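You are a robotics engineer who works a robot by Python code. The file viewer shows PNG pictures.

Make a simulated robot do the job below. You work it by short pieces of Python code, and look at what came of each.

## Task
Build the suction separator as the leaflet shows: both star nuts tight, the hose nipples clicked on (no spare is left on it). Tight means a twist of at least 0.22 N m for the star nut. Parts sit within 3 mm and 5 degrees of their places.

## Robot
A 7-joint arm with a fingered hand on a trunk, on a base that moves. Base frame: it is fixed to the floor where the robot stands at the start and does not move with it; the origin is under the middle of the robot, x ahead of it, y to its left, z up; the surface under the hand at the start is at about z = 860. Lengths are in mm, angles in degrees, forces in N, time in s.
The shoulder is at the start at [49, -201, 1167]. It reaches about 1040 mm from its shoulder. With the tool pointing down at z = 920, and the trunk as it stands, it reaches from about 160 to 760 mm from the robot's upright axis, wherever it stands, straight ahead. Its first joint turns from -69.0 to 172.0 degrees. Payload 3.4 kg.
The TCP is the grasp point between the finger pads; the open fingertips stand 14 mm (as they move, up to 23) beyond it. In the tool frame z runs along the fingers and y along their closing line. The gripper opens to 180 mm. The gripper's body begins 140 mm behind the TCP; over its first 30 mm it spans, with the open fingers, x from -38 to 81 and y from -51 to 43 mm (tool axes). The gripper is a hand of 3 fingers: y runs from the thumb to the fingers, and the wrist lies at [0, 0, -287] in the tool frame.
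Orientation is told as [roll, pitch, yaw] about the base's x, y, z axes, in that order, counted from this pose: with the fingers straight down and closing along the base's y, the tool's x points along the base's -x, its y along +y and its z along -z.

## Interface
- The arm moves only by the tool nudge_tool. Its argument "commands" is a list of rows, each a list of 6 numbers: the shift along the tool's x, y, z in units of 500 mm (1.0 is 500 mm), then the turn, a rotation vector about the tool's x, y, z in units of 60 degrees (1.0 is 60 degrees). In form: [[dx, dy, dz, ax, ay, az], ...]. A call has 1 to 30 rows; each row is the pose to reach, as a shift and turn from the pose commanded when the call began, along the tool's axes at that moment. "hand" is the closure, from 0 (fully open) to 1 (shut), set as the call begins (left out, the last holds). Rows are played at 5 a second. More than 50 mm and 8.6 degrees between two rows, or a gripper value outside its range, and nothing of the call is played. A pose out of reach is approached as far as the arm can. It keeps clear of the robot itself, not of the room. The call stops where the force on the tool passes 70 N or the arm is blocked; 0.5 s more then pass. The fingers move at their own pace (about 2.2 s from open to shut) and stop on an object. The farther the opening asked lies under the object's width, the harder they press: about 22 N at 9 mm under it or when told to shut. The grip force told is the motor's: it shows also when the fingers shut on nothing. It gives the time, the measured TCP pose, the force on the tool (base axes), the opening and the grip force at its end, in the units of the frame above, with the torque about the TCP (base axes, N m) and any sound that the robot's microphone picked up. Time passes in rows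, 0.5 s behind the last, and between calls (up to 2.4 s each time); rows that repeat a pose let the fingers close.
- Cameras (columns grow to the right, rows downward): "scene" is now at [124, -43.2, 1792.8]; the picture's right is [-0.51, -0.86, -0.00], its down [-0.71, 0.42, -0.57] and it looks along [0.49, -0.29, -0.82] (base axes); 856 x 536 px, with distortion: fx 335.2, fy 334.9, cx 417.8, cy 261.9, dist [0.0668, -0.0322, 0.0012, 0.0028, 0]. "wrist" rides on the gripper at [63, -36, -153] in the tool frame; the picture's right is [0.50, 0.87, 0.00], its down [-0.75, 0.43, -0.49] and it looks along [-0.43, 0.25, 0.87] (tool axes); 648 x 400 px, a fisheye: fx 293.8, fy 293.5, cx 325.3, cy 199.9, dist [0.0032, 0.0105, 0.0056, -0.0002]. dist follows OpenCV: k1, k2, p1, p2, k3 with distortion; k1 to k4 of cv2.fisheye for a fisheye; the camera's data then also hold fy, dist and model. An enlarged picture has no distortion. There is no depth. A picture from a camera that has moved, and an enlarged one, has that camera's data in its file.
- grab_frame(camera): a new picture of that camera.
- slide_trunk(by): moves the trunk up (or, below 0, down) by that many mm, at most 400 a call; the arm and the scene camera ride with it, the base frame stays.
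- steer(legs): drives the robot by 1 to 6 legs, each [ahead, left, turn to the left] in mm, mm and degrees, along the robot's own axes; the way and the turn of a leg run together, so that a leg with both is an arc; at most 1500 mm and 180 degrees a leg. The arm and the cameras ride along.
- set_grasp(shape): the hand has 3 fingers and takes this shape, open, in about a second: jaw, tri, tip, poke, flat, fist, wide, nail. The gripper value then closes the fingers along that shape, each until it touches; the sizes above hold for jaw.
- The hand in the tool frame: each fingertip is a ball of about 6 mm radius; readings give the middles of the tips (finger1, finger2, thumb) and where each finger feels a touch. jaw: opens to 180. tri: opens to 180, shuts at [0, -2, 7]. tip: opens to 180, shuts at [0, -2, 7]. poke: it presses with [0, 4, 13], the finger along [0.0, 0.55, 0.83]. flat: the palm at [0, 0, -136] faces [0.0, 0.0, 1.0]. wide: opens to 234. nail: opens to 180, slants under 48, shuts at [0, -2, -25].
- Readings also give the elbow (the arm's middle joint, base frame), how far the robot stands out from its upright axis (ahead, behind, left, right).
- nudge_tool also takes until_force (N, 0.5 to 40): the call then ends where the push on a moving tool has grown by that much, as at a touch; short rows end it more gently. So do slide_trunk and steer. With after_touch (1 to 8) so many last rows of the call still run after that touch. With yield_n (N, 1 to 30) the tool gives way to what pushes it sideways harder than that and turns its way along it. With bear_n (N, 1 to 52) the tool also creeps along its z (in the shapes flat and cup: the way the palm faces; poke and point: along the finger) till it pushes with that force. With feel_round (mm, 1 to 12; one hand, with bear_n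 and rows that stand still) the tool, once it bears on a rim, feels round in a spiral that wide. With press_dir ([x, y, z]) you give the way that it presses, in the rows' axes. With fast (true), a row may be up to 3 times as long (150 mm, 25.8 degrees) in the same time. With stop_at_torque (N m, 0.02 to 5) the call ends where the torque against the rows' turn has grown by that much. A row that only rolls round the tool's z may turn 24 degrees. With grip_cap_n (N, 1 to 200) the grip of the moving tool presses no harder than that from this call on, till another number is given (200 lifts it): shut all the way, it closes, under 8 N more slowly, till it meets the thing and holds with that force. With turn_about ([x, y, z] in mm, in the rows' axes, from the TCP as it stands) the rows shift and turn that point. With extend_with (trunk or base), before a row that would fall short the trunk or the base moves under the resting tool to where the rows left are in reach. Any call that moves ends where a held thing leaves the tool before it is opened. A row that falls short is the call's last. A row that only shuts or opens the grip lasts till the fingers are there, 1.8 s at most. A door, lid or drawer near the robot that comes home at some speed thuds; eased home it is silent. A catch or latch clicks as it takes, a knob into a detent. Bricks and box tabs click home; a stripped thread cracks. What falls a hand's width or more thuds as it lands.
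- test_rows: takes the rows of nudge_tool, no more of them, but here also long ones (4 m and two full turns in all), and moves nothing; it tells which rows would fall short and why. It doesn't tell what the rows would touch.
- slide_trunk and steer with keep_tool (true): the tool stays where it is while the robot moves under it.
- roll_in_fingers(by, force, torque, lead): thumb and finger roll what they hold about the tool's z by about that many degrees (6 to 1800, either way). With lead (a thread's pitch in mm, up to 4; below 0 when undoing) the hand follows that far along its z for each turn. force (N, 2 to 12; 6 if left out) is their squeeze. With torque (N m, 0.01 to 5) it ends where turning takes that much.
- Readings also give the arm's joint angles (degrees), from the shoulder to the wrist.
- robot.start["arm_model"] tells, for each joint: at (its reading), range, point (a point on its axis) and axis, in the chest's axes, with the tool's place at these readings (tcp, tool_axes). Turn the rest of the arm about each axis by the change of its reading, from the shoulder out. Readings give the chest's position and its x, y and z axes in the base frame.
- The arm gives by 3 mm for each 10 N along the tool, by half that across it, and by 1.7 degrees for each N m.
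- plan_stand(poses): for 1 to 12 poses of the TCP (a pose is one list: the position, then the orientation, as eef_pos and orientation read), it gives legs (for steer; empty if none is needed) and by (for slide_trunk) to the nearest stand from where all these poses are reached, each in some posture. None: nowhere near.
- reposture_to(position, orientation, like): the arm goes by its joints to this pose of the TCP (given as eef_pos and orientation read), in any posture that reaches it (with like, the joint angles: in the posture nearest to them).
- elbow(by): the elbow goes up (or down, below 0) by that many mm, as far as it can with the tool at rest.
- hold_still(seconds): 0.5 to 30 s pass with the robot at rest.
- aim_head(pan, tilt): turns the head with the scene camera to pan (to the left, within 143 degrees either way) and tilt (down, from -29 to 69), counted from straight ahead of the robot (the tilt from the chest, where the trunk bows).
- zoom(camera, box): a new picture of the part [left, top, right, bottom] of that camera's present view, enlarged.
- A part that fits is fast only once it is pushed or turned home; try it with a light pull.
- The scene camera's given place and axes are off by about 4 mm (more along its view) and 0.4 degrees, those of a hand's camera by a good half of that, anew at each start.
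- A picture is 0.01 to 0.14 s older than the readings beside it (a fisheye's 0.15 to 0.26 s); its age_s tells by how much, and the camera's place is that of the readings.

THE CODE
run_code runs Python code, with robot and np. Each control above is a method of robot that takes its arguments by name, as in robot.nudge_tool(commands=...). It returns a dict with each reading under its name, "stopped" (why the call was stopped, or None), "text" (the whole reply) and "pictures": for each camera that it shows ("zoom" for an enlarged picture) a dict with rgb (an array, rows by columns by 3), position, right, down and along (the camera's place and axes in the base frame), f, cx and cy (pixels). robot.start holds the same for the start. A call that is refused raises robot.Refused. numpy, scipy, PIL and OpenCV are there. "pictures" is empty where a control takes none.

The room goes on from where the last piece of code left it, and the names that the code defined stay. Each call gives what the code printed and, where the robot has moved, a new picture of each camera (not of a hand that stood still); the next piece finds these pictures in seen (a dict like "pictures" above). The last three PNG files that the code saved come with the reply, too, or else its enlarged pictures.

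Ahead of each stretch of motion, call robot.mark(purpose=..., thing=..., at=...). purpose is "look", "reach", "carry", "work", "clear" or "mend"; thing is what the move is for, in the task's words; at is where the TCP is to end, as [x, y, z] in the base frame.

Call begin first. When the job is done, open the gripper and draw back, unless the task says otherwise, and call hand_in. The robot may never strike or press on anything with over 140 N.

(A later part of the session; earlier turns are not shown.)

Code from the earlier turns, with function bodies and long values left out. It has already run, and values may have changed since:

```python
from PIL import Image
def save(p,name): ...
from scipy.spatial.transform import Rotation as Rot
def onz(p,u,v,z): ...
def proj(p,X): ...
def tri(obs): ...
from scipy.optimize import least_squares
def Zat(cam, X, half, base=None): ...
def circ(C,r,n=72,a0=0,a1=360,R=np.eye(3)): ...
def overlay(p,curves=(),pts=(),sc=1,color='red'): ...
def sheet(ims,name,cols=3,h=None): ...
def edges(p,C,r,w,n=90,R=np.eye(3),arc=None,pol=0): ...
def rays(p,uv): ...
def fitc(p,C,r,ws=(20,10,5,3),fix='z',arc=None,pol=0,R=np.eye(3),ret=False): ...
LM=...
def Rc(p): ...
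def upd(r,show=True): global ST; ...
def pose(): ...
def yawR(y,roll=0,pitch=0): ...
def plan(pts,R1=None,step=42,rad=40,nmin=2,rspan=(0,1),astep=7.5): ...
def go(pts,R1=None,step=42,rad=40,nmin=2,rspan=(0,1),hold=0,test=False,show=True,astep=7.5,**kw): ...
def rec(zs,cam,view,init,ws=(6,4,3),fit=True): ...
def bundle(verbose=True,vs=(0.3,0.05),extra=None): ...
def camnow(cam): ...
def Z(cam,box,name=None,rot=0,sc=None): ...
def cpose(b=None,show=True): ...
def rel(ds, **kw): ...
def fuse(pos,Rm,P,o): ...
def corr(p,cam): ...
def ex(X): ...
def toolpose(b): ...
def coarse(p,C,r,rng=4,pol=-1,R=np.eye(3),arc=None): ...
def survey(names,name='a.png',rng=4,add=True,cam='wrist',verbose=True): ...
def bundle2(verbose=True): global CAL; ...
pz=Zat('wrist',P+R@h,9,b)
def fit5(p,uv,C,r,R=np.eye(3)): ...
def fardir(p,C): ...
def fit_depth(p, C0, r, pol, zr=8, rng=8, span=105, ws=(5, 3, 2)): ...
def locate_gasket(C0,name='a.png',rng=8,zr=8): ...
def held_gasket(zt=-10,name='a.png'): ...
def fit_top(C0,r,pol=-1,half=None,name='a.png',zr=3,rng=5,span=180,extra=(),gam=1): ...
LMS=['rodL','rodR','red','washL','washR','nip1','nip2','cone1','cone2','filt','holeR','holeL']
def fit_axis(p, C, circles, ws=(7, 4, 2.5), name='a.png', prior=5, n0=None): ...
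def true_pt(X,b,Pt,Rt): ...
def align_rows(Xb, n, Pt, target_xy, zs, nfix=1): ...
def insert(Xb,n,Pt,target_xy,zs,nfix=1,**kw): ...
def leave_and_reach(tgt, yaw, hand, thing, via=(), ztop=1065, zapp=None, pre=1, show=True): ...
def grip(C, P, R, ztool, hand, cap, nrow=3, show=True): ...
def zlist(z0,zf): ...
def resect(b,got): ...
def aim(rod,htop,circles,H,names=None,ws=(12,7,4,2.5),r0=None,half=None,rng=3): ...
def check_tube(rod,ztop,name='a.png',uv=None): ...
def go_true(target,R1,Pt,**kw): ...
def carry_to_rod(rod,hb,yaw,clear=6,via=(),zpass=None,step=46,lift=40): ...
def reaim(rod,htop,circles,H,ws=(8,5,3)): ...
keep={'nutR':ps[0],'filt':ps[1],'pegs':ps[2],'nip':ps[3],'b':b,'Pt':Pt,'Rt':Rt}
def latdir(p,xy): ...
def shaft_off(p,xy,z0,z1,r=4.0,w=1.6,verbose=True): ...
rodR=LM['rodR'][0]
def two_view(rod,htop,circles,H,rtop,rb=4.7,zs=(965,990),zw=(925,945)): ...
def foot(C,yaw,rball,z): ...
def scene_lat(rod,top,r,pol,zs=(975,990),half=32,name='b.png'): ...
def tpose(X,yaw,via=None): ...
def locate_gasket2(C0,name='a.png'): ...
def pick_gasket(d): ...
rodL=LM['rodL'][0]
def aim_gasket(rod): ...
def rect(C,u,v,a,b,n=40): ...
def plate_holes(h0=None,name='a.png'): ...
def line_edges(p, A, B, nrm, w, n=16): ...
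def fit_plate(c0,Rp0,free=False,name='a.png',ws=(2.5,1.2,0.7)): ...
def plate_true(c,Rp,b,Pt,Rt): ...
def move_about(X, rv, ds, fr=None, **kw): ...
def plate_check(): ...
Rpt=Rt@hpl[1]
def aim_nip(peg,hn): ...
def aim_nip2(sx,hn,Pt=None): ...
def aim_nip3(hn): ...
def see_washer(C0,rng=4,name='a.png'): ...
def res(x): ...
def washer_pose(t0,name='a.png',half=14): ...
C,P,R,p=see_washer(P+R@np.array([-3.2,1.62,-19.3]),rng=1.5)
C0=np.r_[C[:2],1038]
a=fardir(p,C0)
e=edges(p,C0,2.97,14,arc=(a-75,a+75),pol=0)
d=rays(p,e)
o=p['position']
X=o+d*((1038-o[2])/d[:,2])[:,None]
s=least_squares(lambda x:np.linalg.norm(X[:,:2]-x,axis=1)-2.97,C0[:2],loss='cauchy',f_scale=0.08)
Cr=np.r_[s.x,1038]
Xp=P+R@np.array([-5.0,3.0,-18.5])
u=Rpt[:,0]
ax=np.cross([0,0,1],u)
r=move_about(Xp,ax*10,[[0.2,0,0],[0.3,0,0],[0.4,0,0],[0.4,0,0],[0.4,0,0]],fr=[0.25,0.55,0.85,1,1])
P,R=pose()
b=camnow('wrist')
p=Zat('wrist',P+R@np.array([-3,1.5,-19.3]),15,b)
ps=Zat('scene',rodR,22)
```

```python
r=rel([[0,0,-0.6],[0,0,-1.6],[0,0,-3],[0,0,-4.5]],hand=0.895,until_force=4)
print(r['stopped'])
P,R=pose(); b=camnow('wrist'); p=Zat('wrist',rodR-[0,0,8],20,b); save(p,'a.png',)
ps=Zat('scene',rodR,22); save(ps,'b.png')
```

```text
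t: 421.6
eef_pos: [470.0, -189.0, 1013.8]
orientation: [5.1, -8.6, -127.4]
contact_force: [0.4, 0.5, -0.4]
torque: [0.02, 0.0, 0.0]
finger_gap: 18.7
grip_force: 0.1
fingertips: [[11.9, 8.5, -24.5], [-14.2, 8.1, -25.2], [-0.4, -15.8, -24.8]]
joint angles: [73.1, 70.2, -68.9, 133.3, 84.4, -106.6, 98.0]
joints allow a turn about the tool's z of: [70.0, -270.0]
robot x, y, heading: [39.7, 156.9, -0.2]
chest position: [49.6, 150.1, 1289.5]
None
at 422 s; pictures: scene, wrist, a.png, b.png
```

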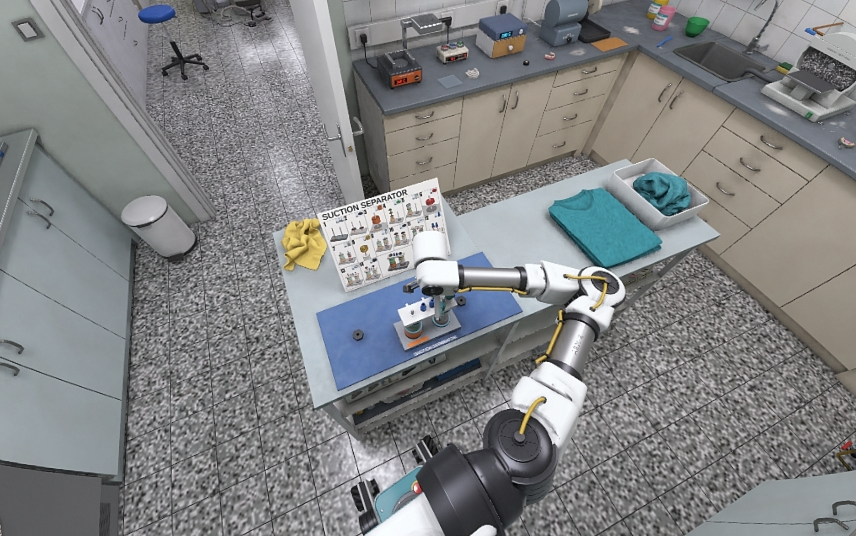

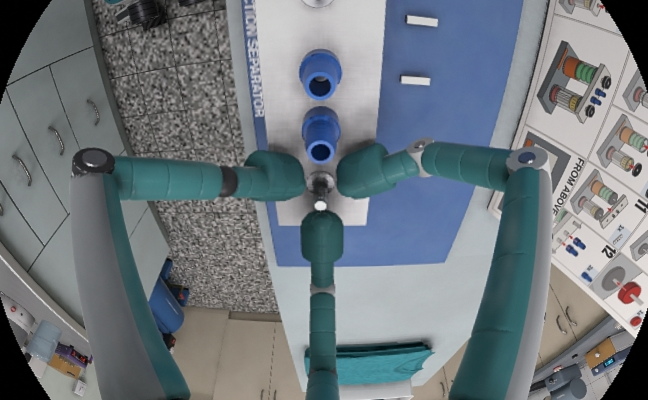

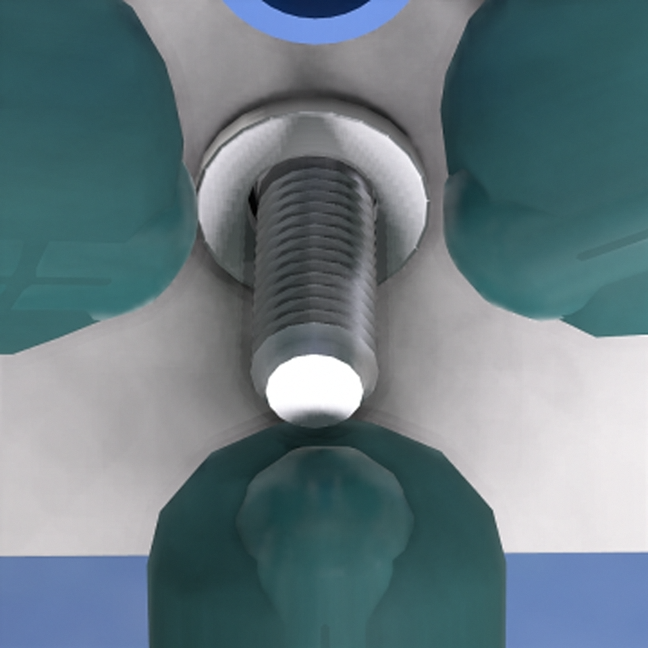

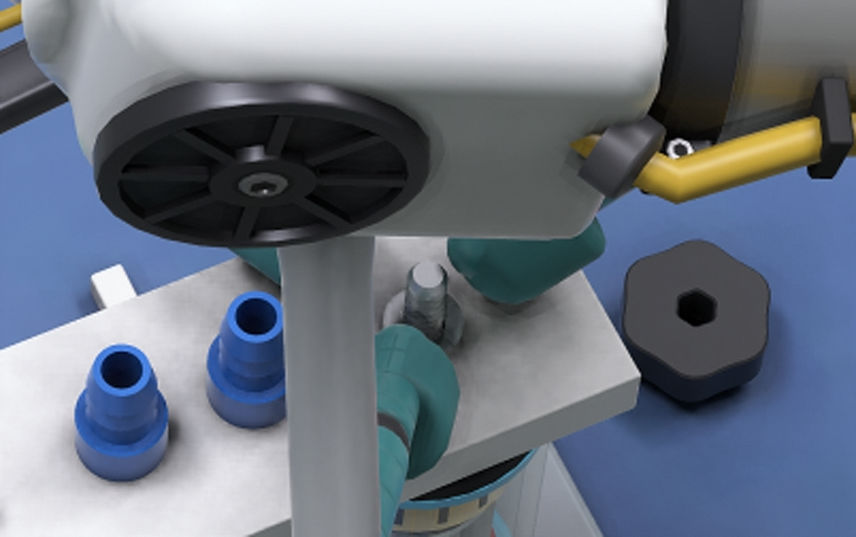

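```python
bs=camnow('scene'); pR=Zat('scene',np.array([498,-297,880.]),28,bs); pL=Zat('scene',np.array([565,66,880.]),28,bs)
sheet([pR,pL],'a.png',2)
pk=keep['nutR']; sc_=900/648
X,res=tri([(pk,525/sc_,536/sc_),(ps,696,307)]); print(X,res,X+keep['Pt']-toolpose(keep['b'])[0])
for uv in [(486,321),(320,405),(352,600),(570,733),(722,655),(702,455),(563,298),(775,622)]:
    Y=onz(pk,uv[0]/sc_,uv[1]/sc_,X[2])-X; print(uv,round(np.hypot(*Y[:2]),2),round(np.degrees(np.arctan2(Y[1],Y[0])),1))
```

```text
[ 497.82 -292.39  881.92] [0.06 0.06] [ 497.86 -292.    882.3 ]
(486, 321) 17.77 -156.3
(320, 405) 17.8 -98.4
(352, 600) 17.62 -41.8
(570, 733) 17.89 26.8
(722, 655) 18.07 83.7
(702, 455) 18.39 141.6
(563, 298) 21.33 -174.4
(775, 622) 21.43 98.9
at 422 s; pictures: a.png
```

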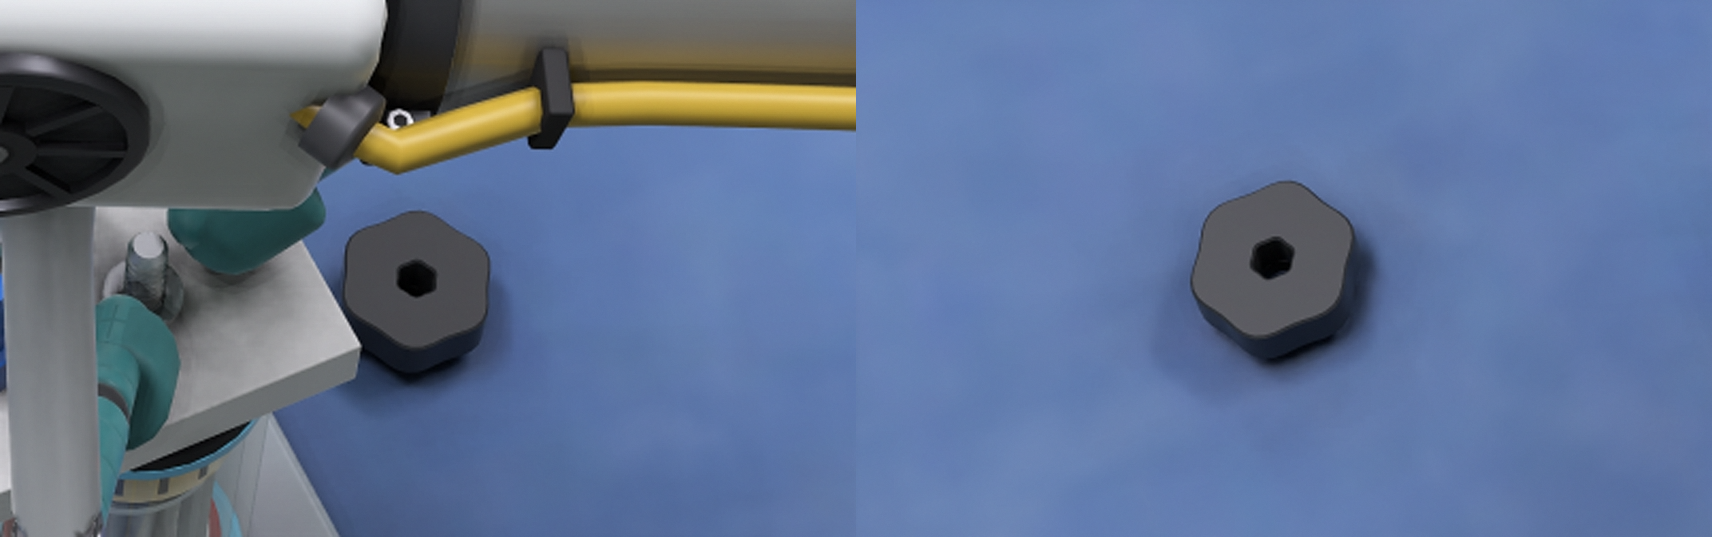

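```python
def star(C,phi,r0=17.0,e=0.07,n=120,R=np.eye(3)):
    t=np.linspace(0,2*np.pi,n,endpoint=False); rr=r0*(1+e*np.cos(6*(t-np.radians(phi))))
    return np.array(C)+np.stack([rr*np.cos(t),rr*np.sin(t),0*t],1)@R.T
Cn=np.array([497.7,-292.1,882.2]); R1=yawR(23); GC=np.array([0.3,-1.3,0])
tgt=Cn-R1@(GC+[0,0,5])
P,R=pose()
robot.mark(purpose='clear',thing='washer',at=[469,-190,1074])
r=go([[P[0],P[1],1036],[469,-192,1074]],yawR(-115),step=30,rad=10,rspan=(0.25,1),hand=0.86,show=False)
robot.mark(purpose='reach',thing='star nut',at=list(map(float,tgt-[0,0,3])))
upd(robot.set_grasp(shape='tip'),False)
P,R=pose()
pts=[[tgt[0],tgt[1]-18,1074],[tgt[0],tgt[1]-15,930],tgt]
go(pts,R1,step=40,rad=50,rspan=(0,0.62),astep=8.4,hold=2,test=True)
```

```text
Traceback (most recent call last):
  File "code207", line 13, in <module>
    go(pts,R1,step=40,rad=50,rspan=(0,0.62),astep=8.4,hold=2,test=True)
    ~~^^^^^^^^^^^^^^^^^^^^^^^^^^^^^^^^^^^^^^^^^^^^^^^^^^^^^^^^^^^^^^^^^
  File "code14", line 41, in go
    if test: print(len(rows),robot.test_rows(commands=rows)['text']); return
                             ~~~~~~~~~~~~~~~^^^^^^^^^^^^^^^
Refused: the rows must be a list of 1 to 30 entries
at 424 s; pictures: scene, wrist
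```

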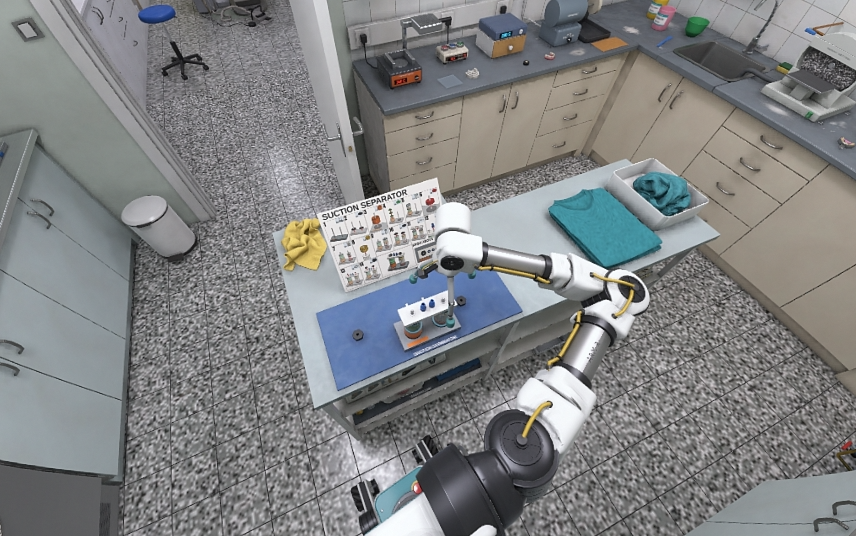

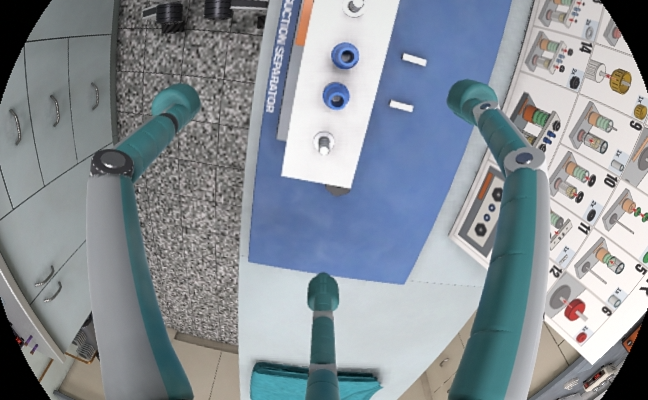

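```python
P,R=pose()
pts=[[tgt[0],tgt[1]-20,1074],[tgt[0],tgt[1]-16,925],tgt]
Ps,Rs=plan(pts,R1,40,40,2,(0,0.86),8.4); print(len(Ps),np.round(Ps[::2]))
r=go(pts,R1,step=40,rad=40,rspan=(0,0.86),astep=8.4,hold=2,hand=0.73)
b=camnow('wrist'); P,R=toolpose(b); p=Zat('wrist',Cn-[0,0,4],26,b)
overlay(p,[star(Cn,23),star(Cn-[0,0,10.5],23),circ(Cn,4.6)],[Cn],sc=1.5).save('a.png')
```

```text
22 [[ 469. -195. 1074.]
 [ 475. -219. 1074.]
 [ 482. -248. 1074.]
 [ 489. -277. 1074.]
 [ 496. -303. 1061.]
 [ 497. -310. 1033.]
 [ 497. -309. 1003.]
 [ 497. -308.  972.]
 [ 497. -306.  942.]
 [ 497. -300.  913.]
 [ 497. -292.  890.]]
t: 428.8
eef_pos: [498.2, -288.4, 887.2]
orientation: [0.1, -0.2, 23.1]
contact_force: [0.5, -0.2, 0.4]
mean force: [-0.02, -0.33, -0.06]
torque: [-0.01, -0.01, 0.0]
finger_gap: 48.7
grip_force: 0.1
fingertips: [[26.9, 14.5, 6.8], [-27.1, 14.9, 7.5], [0.2, -31.0, 6.4]]
joint angles: [58.0, 78.7, -71.1, 116.1, 78.2, -80.6, -75.9]
joints allow a turn about the tool's z of: [250.0, -90.0]
robot x, y, heading: [39.7, 156.9, -0.2]
chest position: [49.3, 149.7, 1289.7]
at 429 s; pictures: scene, wrist, a.png
```

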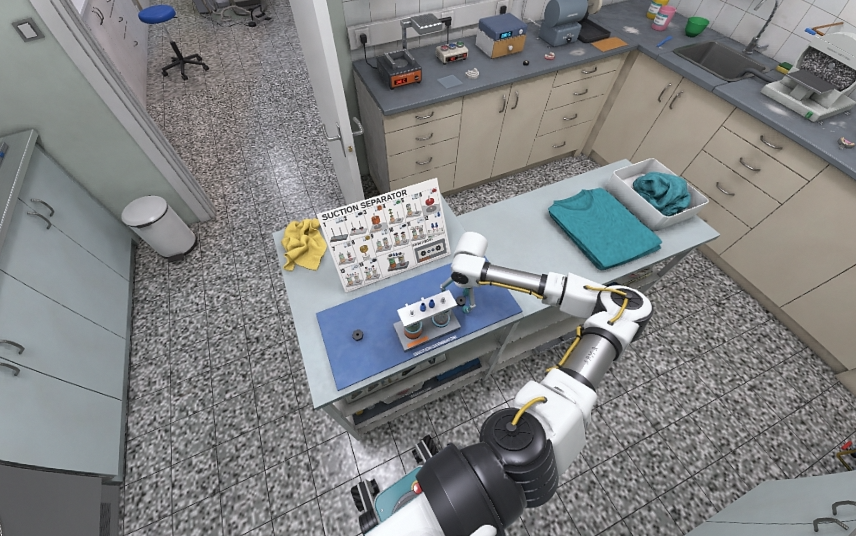

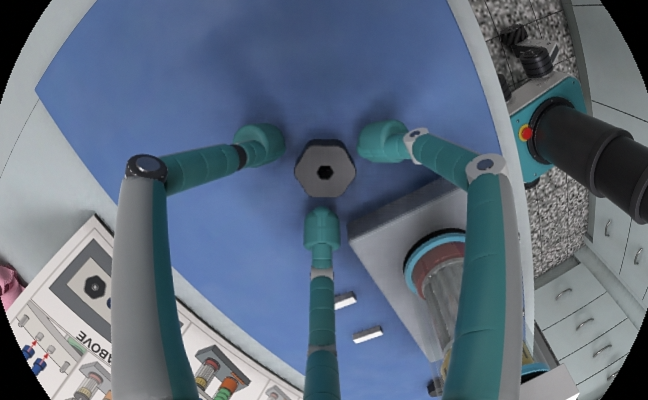

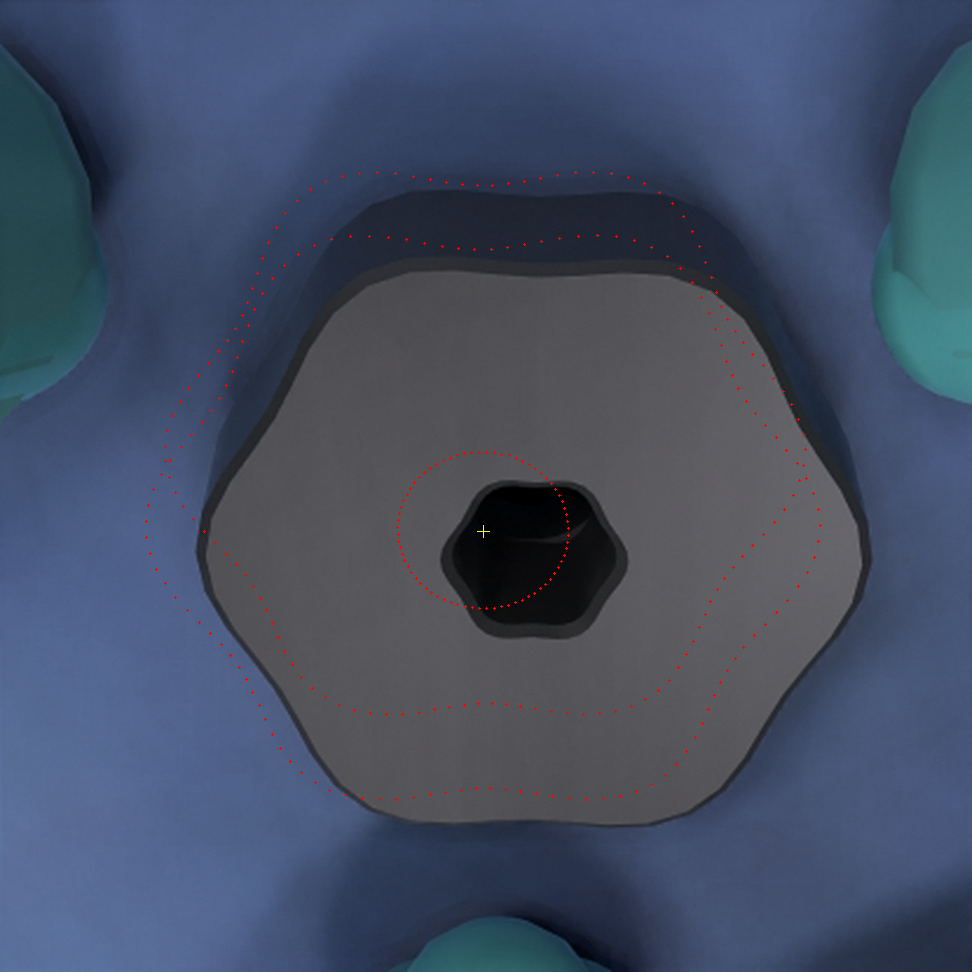

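```python
import inspect
b=camnow('wrist')
save(b,'w0.png')
p=Zat('wrist',Cn,40,b)
save(p,'w1.png')
print(p['rgb'].shape)
```

```text
(648, 648, 3)
at 429 s; pictures: w0.png, w1.png
```

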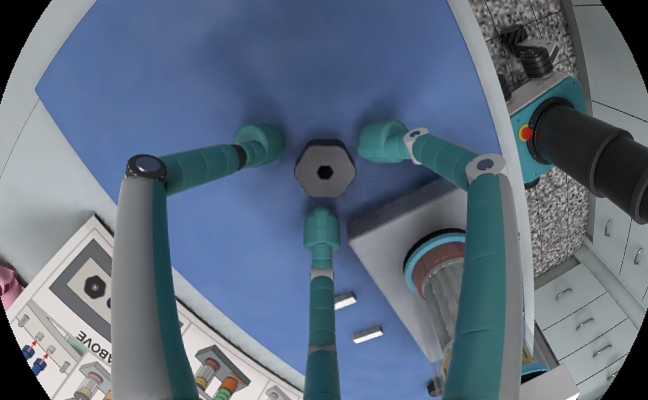

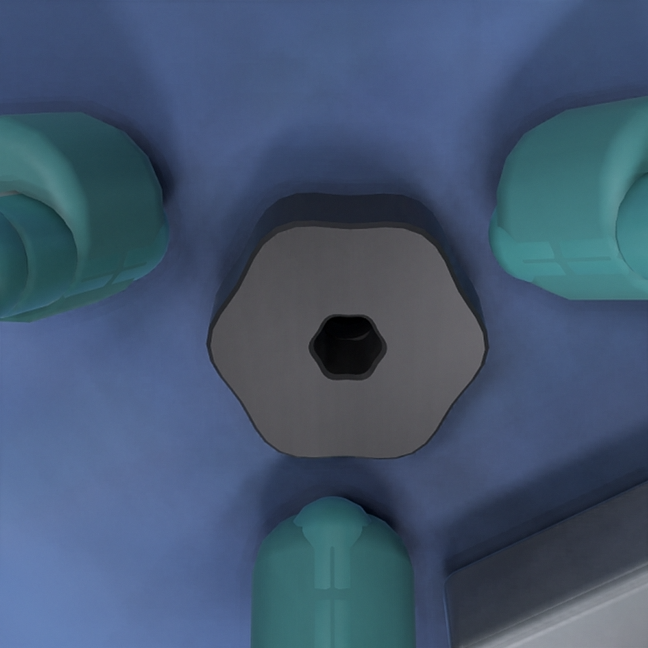

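```python
from scipy.optimize import least_squares
from scipy.ndimage import gaussian_filter, map_coordinates
def nut_edges(p,C,rlo,rhi,n=120,R=np.eye(3),pol=0):
    g=gaussian_filter(p['rgb'].astype(float),(1,1,0))
    out=[]
    for a in np.linspace(0,2*np.pi,n,endpoint=False):
        rs=np.arange(rlo,rhi,0.04)
        X=np.array(C)+np.outer(rs,R@np.array([np.cos(a),np.sin(a),0]))
        uv=proj(p,X)
        v=np.stack([map_coordinates(g[:,:,c],[uv[:,1],uv[:,0]],order=1) for c in range(3)],1)
        # use red channel: the top is grey-bright, the side dark, the mat blue
        d=np.gradient(v[:,0])*pol
        k=np.argmax(d)
        out.append(np.r_[X[k],d[k]])
    return np.array(out)
def fit_star(E,C,r0,e,phi):
    def f(x):
        d=E[:,:2]-x[:2]; t=np.arctan2(d[:,1],d[:,0])
        return np.hypot(*d.T)-x[2]*(1+x[3]*np.cos(6*(t-np.radians(x[4]))))
    s=least_squares(f,[C[0],C[1],r0,e,phi],loss='soft_l1',f_scale=0.15)
    return s.x,np.median(np.abs(s.fun))
C0=np.array([496.5,-289.0,882.2])
E=nut_edges(p,C0,13.5,20.5,pol=-1); xo,res=fit_star(E,C0,17,0.06,23); print(xo.round(2),res)
E2=nut_edges(p,np.r_[xo[:2],882.2],3.0,6.5,pol=1); xi,res=fit_star(E2,xo,4.5,0.06,xo[4]); print(xi.round(2),res)
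im=overlay(p,[E[:,:3],E2[:,:3]],[np.r_[xo[:2],882.2]]); im.save('w1.png')
P,R=toolpose(b); print(P,pose()[0])
print('nut in tool',R.T@(np.r_[xo[:2],882.2]-P))
print(GC)
```

```text
[ 496.55 -289.01   16.93    0.05   22.07] 0.019947128398863256
[ 496.55 -289.01    4.84    0.05   22.08] 0.01737386264585039
[ 498.33 -288.42  887.14] [ 498.2 -288.4  887.2]
nut in tool [1.89 0.15 4.94]
[ 0.3 -1.3  0. ]
at 429 s; pictures: w1.png
```

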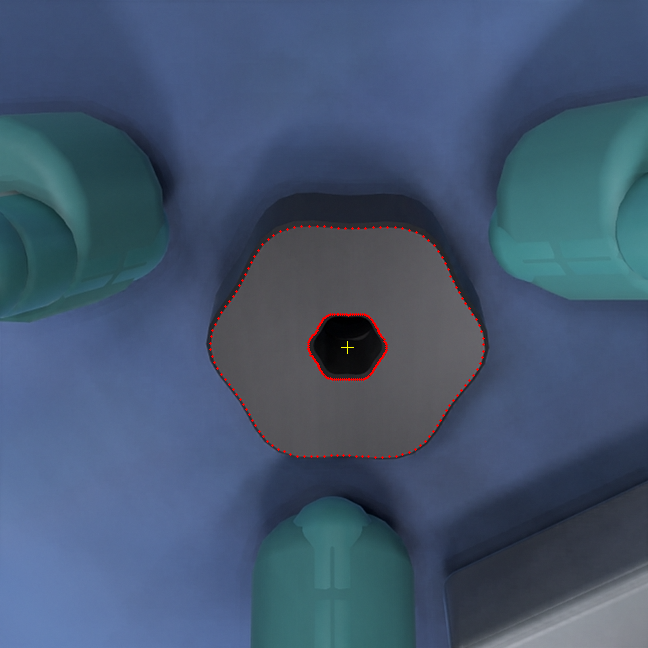

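```python
nutR=np.r_[xo[:2],882.2]
P,R=pose()
T=nutR-R@np.array([0.3,-1.3,2.0])
robot.mark(purpose='reach',thing='star nut',at=T.tolist())
d=T-P; print(d)
r=rel([d*0.6,d]+[d]*6,hand=1.0,grip_cap_n=7)
b=camnow('wrist'); p=Zat('wrist',nutR,36,b); save(p,'w1.png')
```

```text
[-1.89  0.69 -3.  ]
t: 430.5
eef_pos: [496.8, -287.5, 884.0]
orientation: [0.1, -0.2, 23.0]
contact_force: [-0.4, 0.6, 0.1]
mean force: [0.2, -0.12, 0.55]
torque: [-0.01, 0.05, -0.01]
finger_gap: 32.0
grip_force: 5.6
fingertips: [[18.5, 11.5, 6.5], [-19.3, 10.8, 6.8], [-0.1, -21.1, 6.7]]
touch: [[15.8, 10.4, 7.5], [-15.0, 7.8, 6.5], [0.6, -16.6, 7.0]]
joint angles: [57.7, 78.9, -71.3, 116.3, 77.9, -80.2, -75.7]
joints allow a turn about the tool's z of: [250.0, -90.0]
robot x, y, heading: [39.7, 156.9, -0.2]
chest position: [49.3, 149.8, 1289.6]
at 432 s; pictures: scene, wrist, w1.png
```

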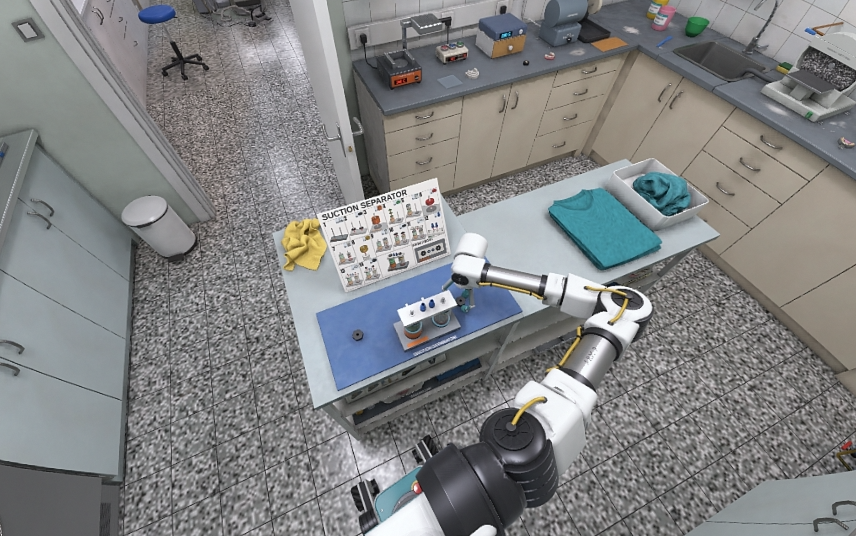

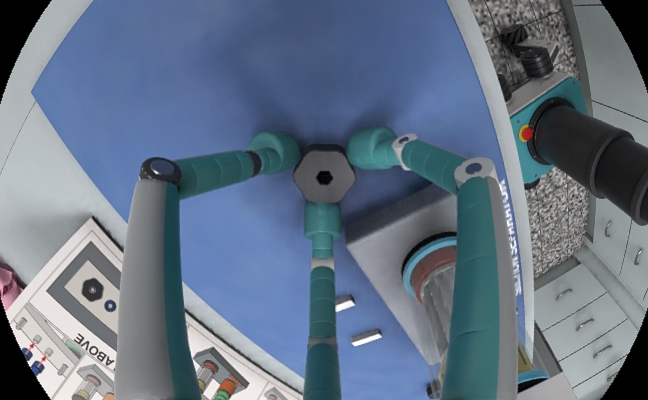

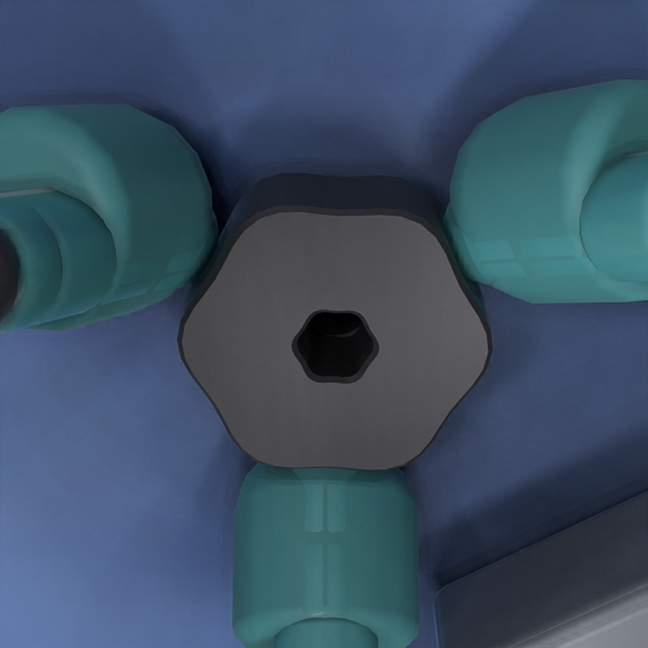

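```python
def see_nut(C0,b=None,R=np.eye(3),name=None,phi=None,half=26):
    b=b or camnow('wrist'); p=Zat('wrist',C0,half,b)
    C=np.array(C0,float)
    for it in range(2):
        E=nut_edges(p,C,14.0,20.0,pol=-1,R=R)
        best=None
        for ph in ([phi] if phi is not None else [0,15,30,45]):
            x,res=fit_star(E,C,16.9,0.05,ph)
            if x[3]<0: x[3]*=-1; x[4]+=30
            if best is None or res<best[1]: best=(x,res)
        x,res=best; C[:2]=x[:2]
    x[4]%=60
    # height from apparent size (true r0 = NUT_R0)
    k=NUT_R0/x[2]; Ct=p['position']+(C-p['position'])*k
    if name: overlay(p,[star(C,x[4],x[2],x[3])],[C]).save(name)
    return Ct,x,res,p,b
NUT_R0=16.93
Ct,x,res,p,b=see_nut(nutR,b); print(Ct.round(2),x.round(2),res)
P,R=toolpose(b); nut_t=R.T@(Ct-P); print('nut in tool',nut_t.round(2))
P,R=pose()
T=np.r_[rodR[:2],1038+14.5+11]-R@nut_t
print(T, rodR)
robot.mark(purpose='carry',thing='star nut',at=T.tolist())
r=go([P+[0,-3,25],[497,-300,960],[495,-296,1068],T+[0,0,2.5],T],rad=45,hold=2)
b=camnow('wrist'); p=Zat('wrist',np.r_[rodR[:2],1045],55,b); save(p,'w1.png')
```

```text
[ 496.8  -286.86  882.38] [ 496.85 -286.79   16.95    0.05   20.67] 0.02409819006176228
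nut in tool [-0.02  0.74  1.84]
[ 469.26 -191.14 1065.34] [ 468.99 -190.45 1038.  ]
t: 437.6
eef_pos: [467.3, -191.8, 1064.6]
orientation: [0.0, -0.2, 23.0]
contact_force: [0.2, 0.5, 0.4]
mean force: [0.08, 0.47, -0.22]
torque: [-0.01, 0.03, -0.02]
finger_gap: 32.1
grip_force: 5.6
fingertips: [[19.1, 11.4, 7.2], [-19.3, 10.8, 6.8], [-0.1, -21.1, 6.7]]
touch: [[16.1, 8.4, 6.8], [-15.5, 7.7, 7.0], [-1.1, -17.1, 6.9]]
joint angles: [73.2, 75.8, -59.1, 131.2, 95.5, -103.2, -58.4]
joints allow a turn about the tool's z of: [230.0, -110.0]
robot x, y, heading: [39.7, 156.9, -0.2]
chest position: [49.6, 149.9, 1291.5]
at 438 s; pictures: scene, wrist, w1.png
```

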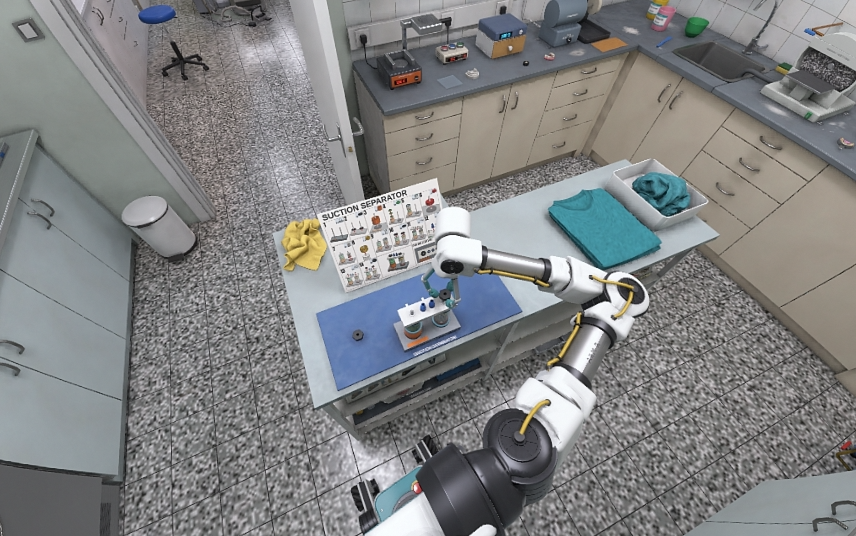

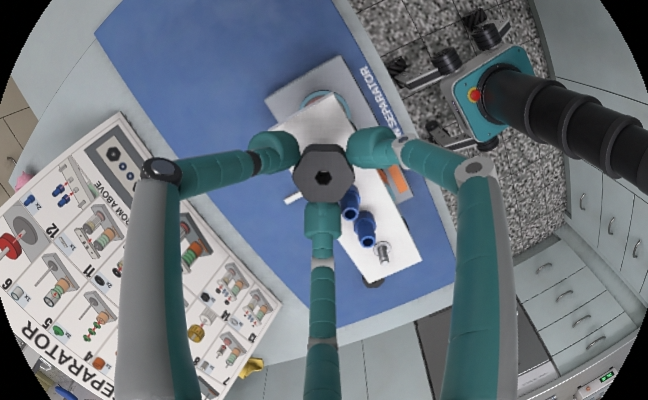

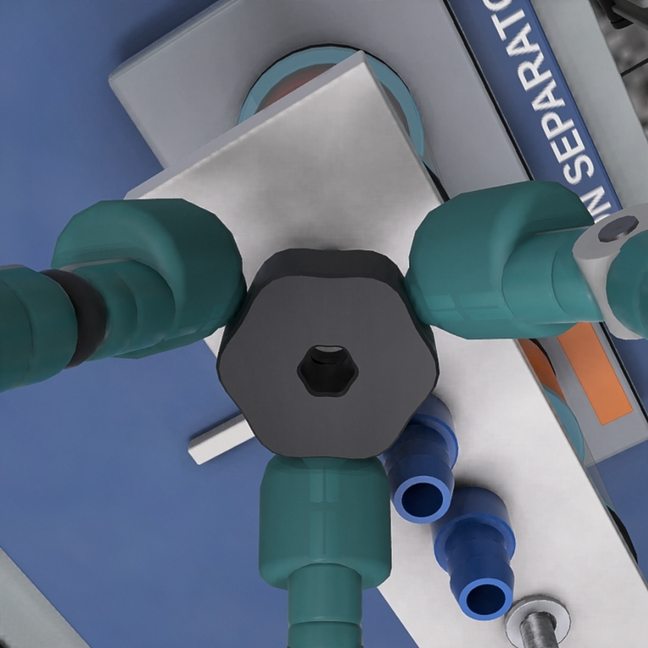

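```python
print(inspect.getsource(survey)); print(LM); print(LMS)
P,R=toolpose(b)
Ct,x,res,p,b=see_nut(P+R@nut_t,b,name='w2.png'); print(Ct.round(2),x.round(2),res, 'tool',(R.T@(Ct-P)).round(2))
for nm in ['nipR','nipL']:
    X=np.array(LM[nm]); pz=Zat('wrist',X,12,b)
    print(nm,X,fitc(pz,X,4.0,ws=(40,20,8,4)))
pz=Zat('wrist',rodL,12,b); save(pz,'w3.png')
```

```text
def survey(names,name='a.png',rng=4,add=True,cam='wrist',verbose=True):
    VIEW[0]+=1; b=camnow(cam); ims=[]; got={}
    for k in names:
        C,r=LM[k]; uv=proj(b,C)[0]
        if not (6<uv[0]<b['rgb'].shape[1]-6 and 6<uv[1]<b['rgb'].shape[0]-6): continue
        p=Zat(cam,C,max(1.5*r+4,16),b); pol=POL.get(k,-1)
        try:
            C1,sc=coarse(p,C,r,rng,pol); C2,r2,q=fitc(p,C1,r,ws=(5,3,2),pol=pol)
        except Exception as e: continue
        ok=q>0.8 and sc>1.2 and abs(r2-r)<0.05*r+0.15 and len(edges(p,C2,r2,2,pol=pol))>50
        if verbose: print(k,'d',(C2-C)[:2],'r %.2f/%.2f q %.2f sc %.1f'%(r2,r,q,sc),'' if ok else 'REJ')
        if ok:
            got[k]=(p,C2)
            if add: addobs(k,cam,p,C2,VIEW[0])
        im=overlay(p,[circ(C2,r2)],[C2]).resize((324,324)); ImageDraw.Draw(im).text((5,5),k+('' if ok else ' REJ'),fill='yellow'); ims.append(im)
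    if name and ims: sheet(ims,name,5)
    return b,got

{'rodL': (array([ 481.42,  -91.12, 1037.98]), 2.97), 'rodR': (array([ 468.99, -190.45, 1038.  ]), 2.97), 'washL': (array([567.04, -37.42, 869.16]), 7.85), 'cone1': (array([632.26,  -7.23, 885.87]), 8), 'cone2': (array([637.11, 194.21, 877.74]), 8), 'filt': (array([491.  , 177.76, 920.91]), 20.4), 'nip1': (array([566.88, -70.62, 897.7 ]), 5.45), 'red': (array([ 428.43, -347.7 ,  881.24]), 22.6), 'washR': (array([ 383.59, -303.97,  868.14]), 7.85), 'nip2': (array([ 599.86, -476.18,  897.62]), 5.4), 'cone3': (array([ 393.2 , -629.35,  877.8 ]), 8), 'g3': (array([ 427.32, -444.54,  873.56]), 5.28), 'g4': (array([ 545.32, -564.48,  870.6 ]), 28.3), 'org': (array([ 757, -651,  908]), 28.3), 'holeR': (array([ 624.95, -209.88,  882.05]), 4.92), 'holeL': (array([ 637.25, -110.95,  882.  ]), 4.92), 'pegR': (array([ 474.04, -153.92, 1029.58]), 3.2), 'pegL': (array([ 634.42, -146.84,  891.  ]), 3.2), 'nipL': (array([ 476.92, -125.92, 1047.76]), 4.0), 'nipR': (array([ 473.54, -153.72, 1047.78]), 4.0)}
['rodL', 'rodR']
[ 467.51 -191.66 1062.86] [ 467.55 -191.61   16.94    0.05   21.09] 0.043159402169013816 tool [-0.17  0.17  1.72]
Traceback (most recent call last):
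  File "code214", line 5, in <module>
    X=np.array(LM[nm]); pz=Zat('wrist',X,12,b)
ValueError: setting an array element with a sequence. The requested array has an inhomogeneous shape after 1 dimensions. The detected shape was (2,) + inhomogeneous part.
at 438 s; pictures: w2.png
```

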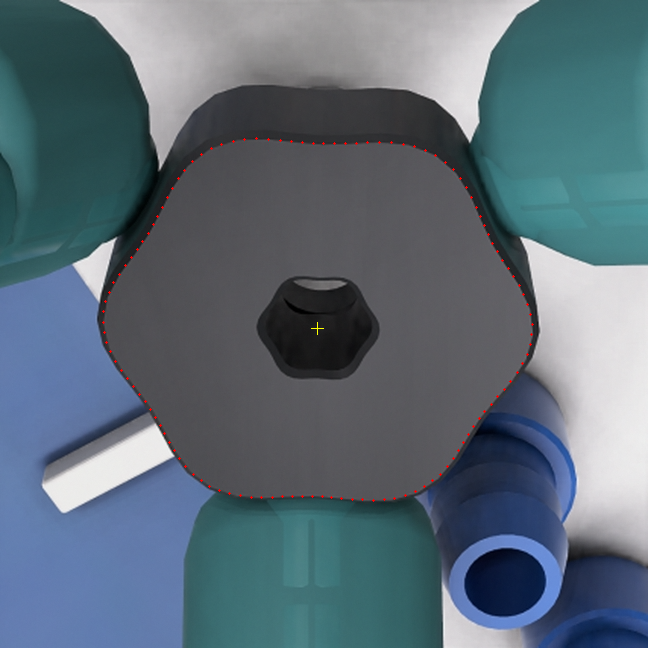

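```python
b,got=survey(['nipR','nipL','rodL'],'w1.png',rng=4,add=False)
for k,(pp,C2) in got.items(): print(k,C2.round(2))
```

```text
nipR d [0.47 0.68] r 3.98/4.00 q 1.00 sc 5.0 
nipL d [0.52 0.74] r 3.98/4.00 q 1.00 sc 5.0 
rodL d [0.14 1.45] r 2.96/2.97 q 1.00 sc 2.9 
nipR [ 474.01 -153.04 1047.78]
nipL [ 477.44 -125.18 1047.76]
rodL [ 481.56  -89.68 1037.98]
at 438 s; pictures: w1.png
```

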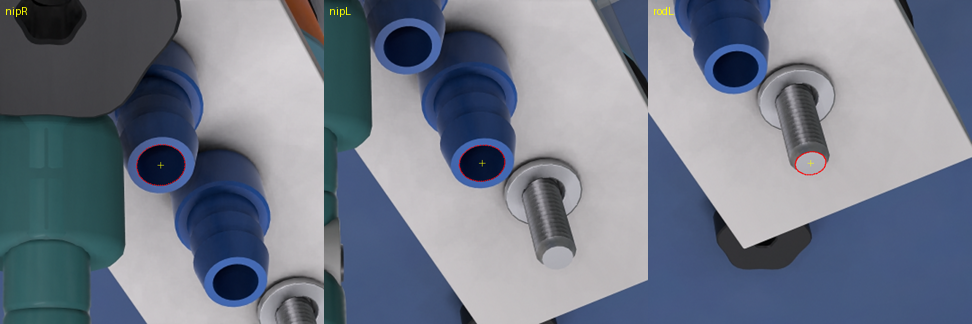

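```python
P,R=pose()
robot.mark(purpose='carry',thing='star nut',at=(P+[1.3,1.5,-12]).tolist())
ds=[[0.8,0.9,-2],[1.3,1.5,-5],[1.3,1.5,-7.5]]+[[1.3,1.5,-z] for z in np.arange(8.5,17,0.8)]
r=rel(ds,until_force=1.5)
print(r['stopped'])
def rel_rod(rod_name='rodR',name='w2.png'):
    b,got=survey(['nipR','nipL','rodL','rodR'],None,rng=4,add=False)
    P,R=toolpose(b)
    Ct,x,res,p,b=see_nut(P+R@nut_t,b,name=name); print('nut',Ct.round(2),x.round(2),round(res,3),'tool',(R.T@(Ct-P)).round(2))
    return b,got,Ct,x
b,got,Ct,x=rel_rod()
```

```text
t: 440.4
eef_pos: [469.3, -190.9, 1053.7]
orientation: [0.1, -0.1, 23.0]
contact_force: [-0.5, 0.6, -0.3]
torque: [0.01, -0.01, 0.0]
finger_gap: 29.3
grip_force: 5.2
fingertips: [[15.9, 9.1, 6.5], [-17.6, 11.7, 6.4], [-0.3, -17.6, 6.1]]
touch: [[13.9, 9.0, 6.2], [-15.5, 10.3, 7.2], [-0.1, -16.6, 6.3]]
joint angles: [71.9, 75.6, -59.8, 131.1, 94.1, -102.0, -58.5]
joints allow a turn about the tool's z of: [230.0, -110.0]
robot x, y, heading: [39.7, 156.9, -0.2]
chest position: [49.6, 150.0, 1291.5]
stopped in row 12: the force on the tool changed by as much as was asked; the commanded pose now lies on the row's line, as far along as the tool got
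stopped in row 12: the force on the tool changed by as much as was asked; the commanded pose now lies on the row's line, as far along as the tool got
nipR d [0.89 0.43] r 4.00/4.00 q 1.00 sc 5.0 
nipL d [0.93 0.6 ] r 4.00/4.00 q 1.00 sc 5.0 
rodL d [0.49 1.36] r 2.98/2.97 q 1.00 sc 2.6 
rodR d [-5.03  5.18] r 7.86/2.97 q 0.64 sc 1.0 REJ
nut [ 473.8  -188.18 1045.46] [ 471.86 -190.59   16.26    0.06   21.76] 0.343 tool [-5.25  0.63  8.2 ]
at 441 s; pictures: scene, wrist, w2.png
```

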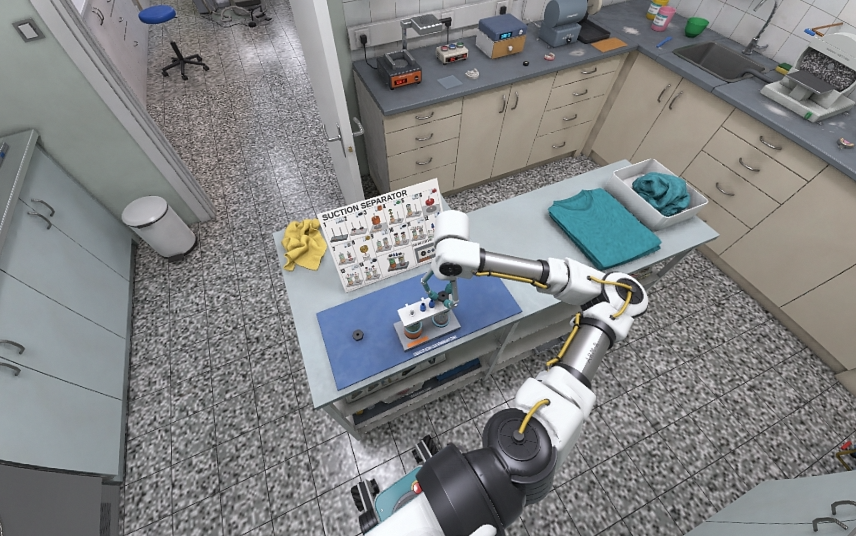

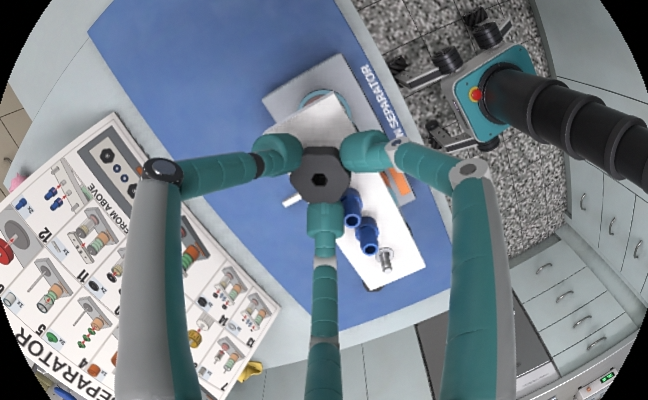

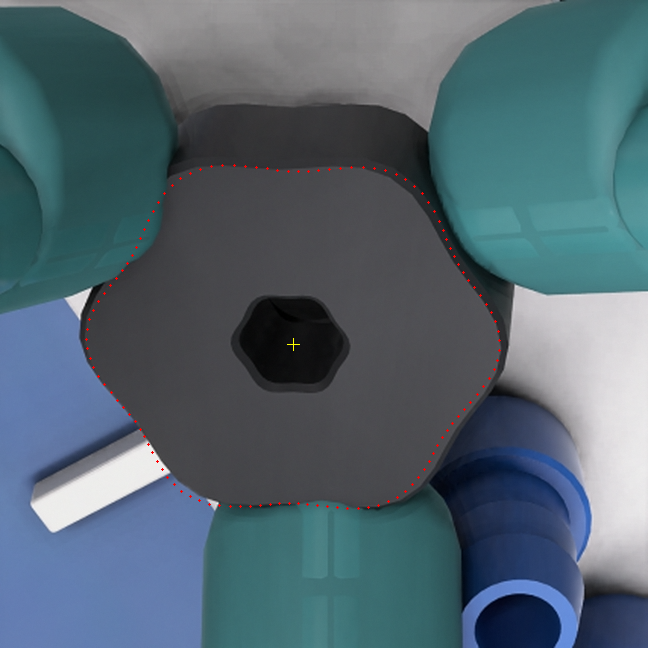

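```python
b=camnow('wrist'); p=Zat('wrist',[470.5,-190.4,1048],22,b); 
im=np.clip((p['rgb'].astype(float)/255)**0.6*255*1.15,0,255).astype(np.uint8); Image.fromarray(im).save('w1.png')
ps=Zat('scene',[469,-190.4,1042],45); save(ps,'w2.png')
```

```text
at 441 s; pictures: w1.png, w2.png
```

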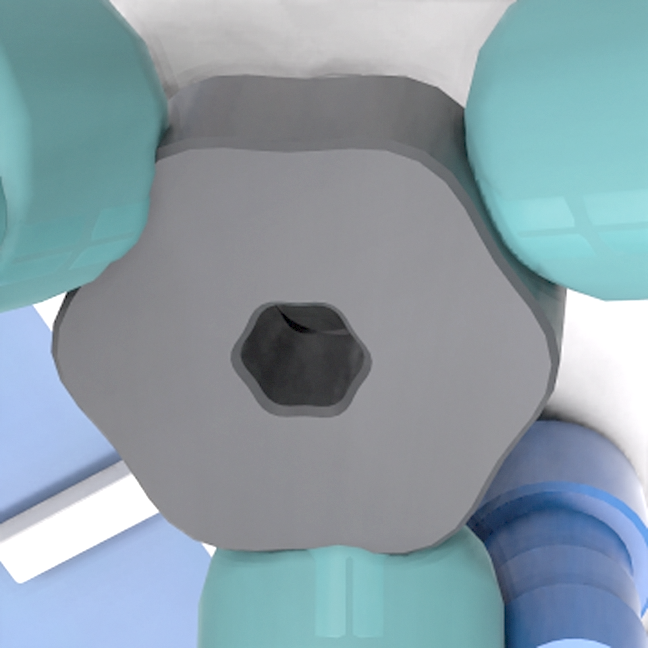

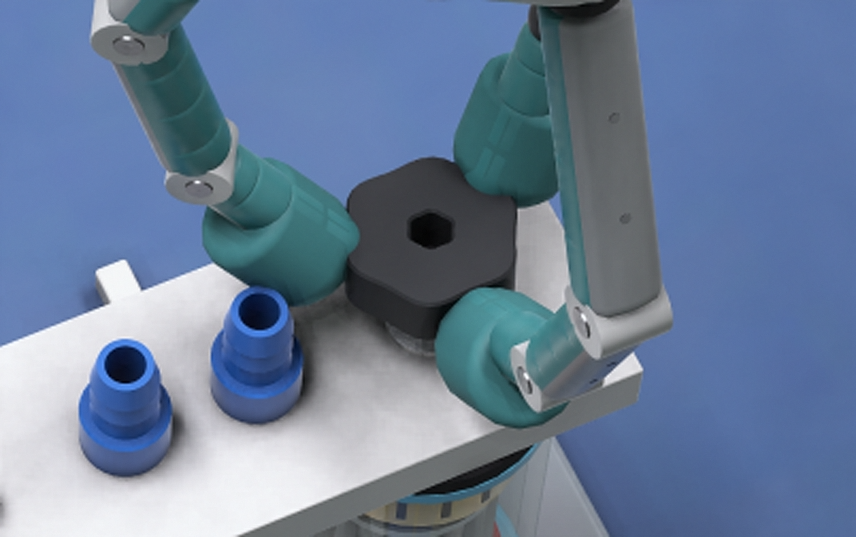

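```python
def star_edges(p,C,Rn,phi,r0,e,w,pol,n=150,ch=0):
    g=p.get('_g2')
    if g is None: g=gaussian_filter(p['rgb'].astype(float),(1,1,0)); p['_g2']=g
    Pp=proj(p,star(C,phi,r0,e,n,Rn)); 
    T=np.roll(Pp,-1,0)-np.roll(Pp,1,0); N=np.stack([T[:,1],-T[:,0]],1); N/=np.linalg.norm(N,axis=1)[:,None]
    c=proj(p,C)[0]; N*=np.sign(((Pp-c)*N).sum(1))[:,None]
    s=np.arange(-w,w+.01,.5); out=[]
    for i in range(n):
        pts=Pp[i]+np.outer(s,N[i])
        v=np.stack([map_coordinates(g[:,:,c_],[pts[:,1],pts[:,0]],order=1) for c_ in range(3)],1)
        d=np.gradient(v[:,ch])*pol; k=np.argmax(d*(1-0.3*(s/w)**2))
        if k==0 or k==len(s)-1 or d[k]<0.3: continue
        # inside must be neutral grey (not a finger)
        vin=v[max(k-8,0)] if pol<0 else v[min(k+8,len(s)-1)]
        vout=v[min(k+6,len(s)-1)] if pol<0 else v[max(k-6,0)]
        if abs(vin[1]-vin[0])>8: continue
        if pol<0 and (vout[1]-vout[0])>10: continue
        out.append(pts[k])
    return np.array(out)
def fit_nut(p,C,phi,tilt=(0,0),ws=(25,12,6,4),name=None,fixtilt=False):
    x=np.r_[C,tilt,phi]; o=p['position']
    def RN(x): return Rot.from_rotvec(np.radians([x[3],x[4],0])).as_matrix()
    for w in ws:
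        Eo=star_edges(p,x[:3],RN(x),x[5],16.93,0.05,w,-1); Ei=star_edges(p,x[:3],RN(x),x[5],4.84,0.05,w,1,n=60)
        Do=rays(p,Eo); Di=rays(p,Ei)
        def res(x):
            Rn=RN(x); n=Rn[:,2]; out=[]
            for D,r0 in ((Do,16.93),(Di,4.84)):
                X=(o+D*(((x[:3]-o)@n)/(D@n))[:,None]-x[:3])@Rn
                t=np.arctan2(X[:,1],X[:,0]); out.append(np.hypot(X[:,0],X[:,1])-r0*(1+0.05*np.cos(6*(t-np.radians(x[5])))))
            return np.r_[np.concatenate(out),x[3:5]*(1 if fixtilt else 1e-3)]
        s=least_squares(res,x,loss='cauchy',f_scale=0.012*w); x=s.x
    if name: overlay(p,[star(x[:3],x[5],16.93,0.05,R=RN(x)),star(x[:3],x[5],4.84,0.05,40,R=RN(x))],[x[:3]]).save(name)
    return x,np.median(np.abs(s.fun)),len(Eo),len(Ei),RN(x)[:,2]
x,res,no,ni,nrm=fit_nut(p,[473,-189,1047],21,name='w1.png'); print(x.round(2),res,no,ni,nrm.round(3))
P,R=toolpose(b); print('tool',R.T@(x[:3]-P))
print('bottom centre',x[:3]-14.7*nrm)
overlay(ps,[star(x[:3],x[5],16.93,0.05,R=Rot.from_rotvec(np.radians([x[3],x[4],0])).as_matrix()),circ(LM['nipR'][0],4),circ(LM['nipL'][0],4)],[x[:3]]).save('w2.png')
```

```text
[ 472.86 -189.8  1049.24    1.87    7.52   25.42] 0.0032586928092612766 87 60 [ 0.13 -0.03  0.99]
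tool [-3.78 -0.48  4.42]
bottom centre [ 470.94 -189.32 1034.67]
at 441 s; pictures: w1.png, w2.png
```

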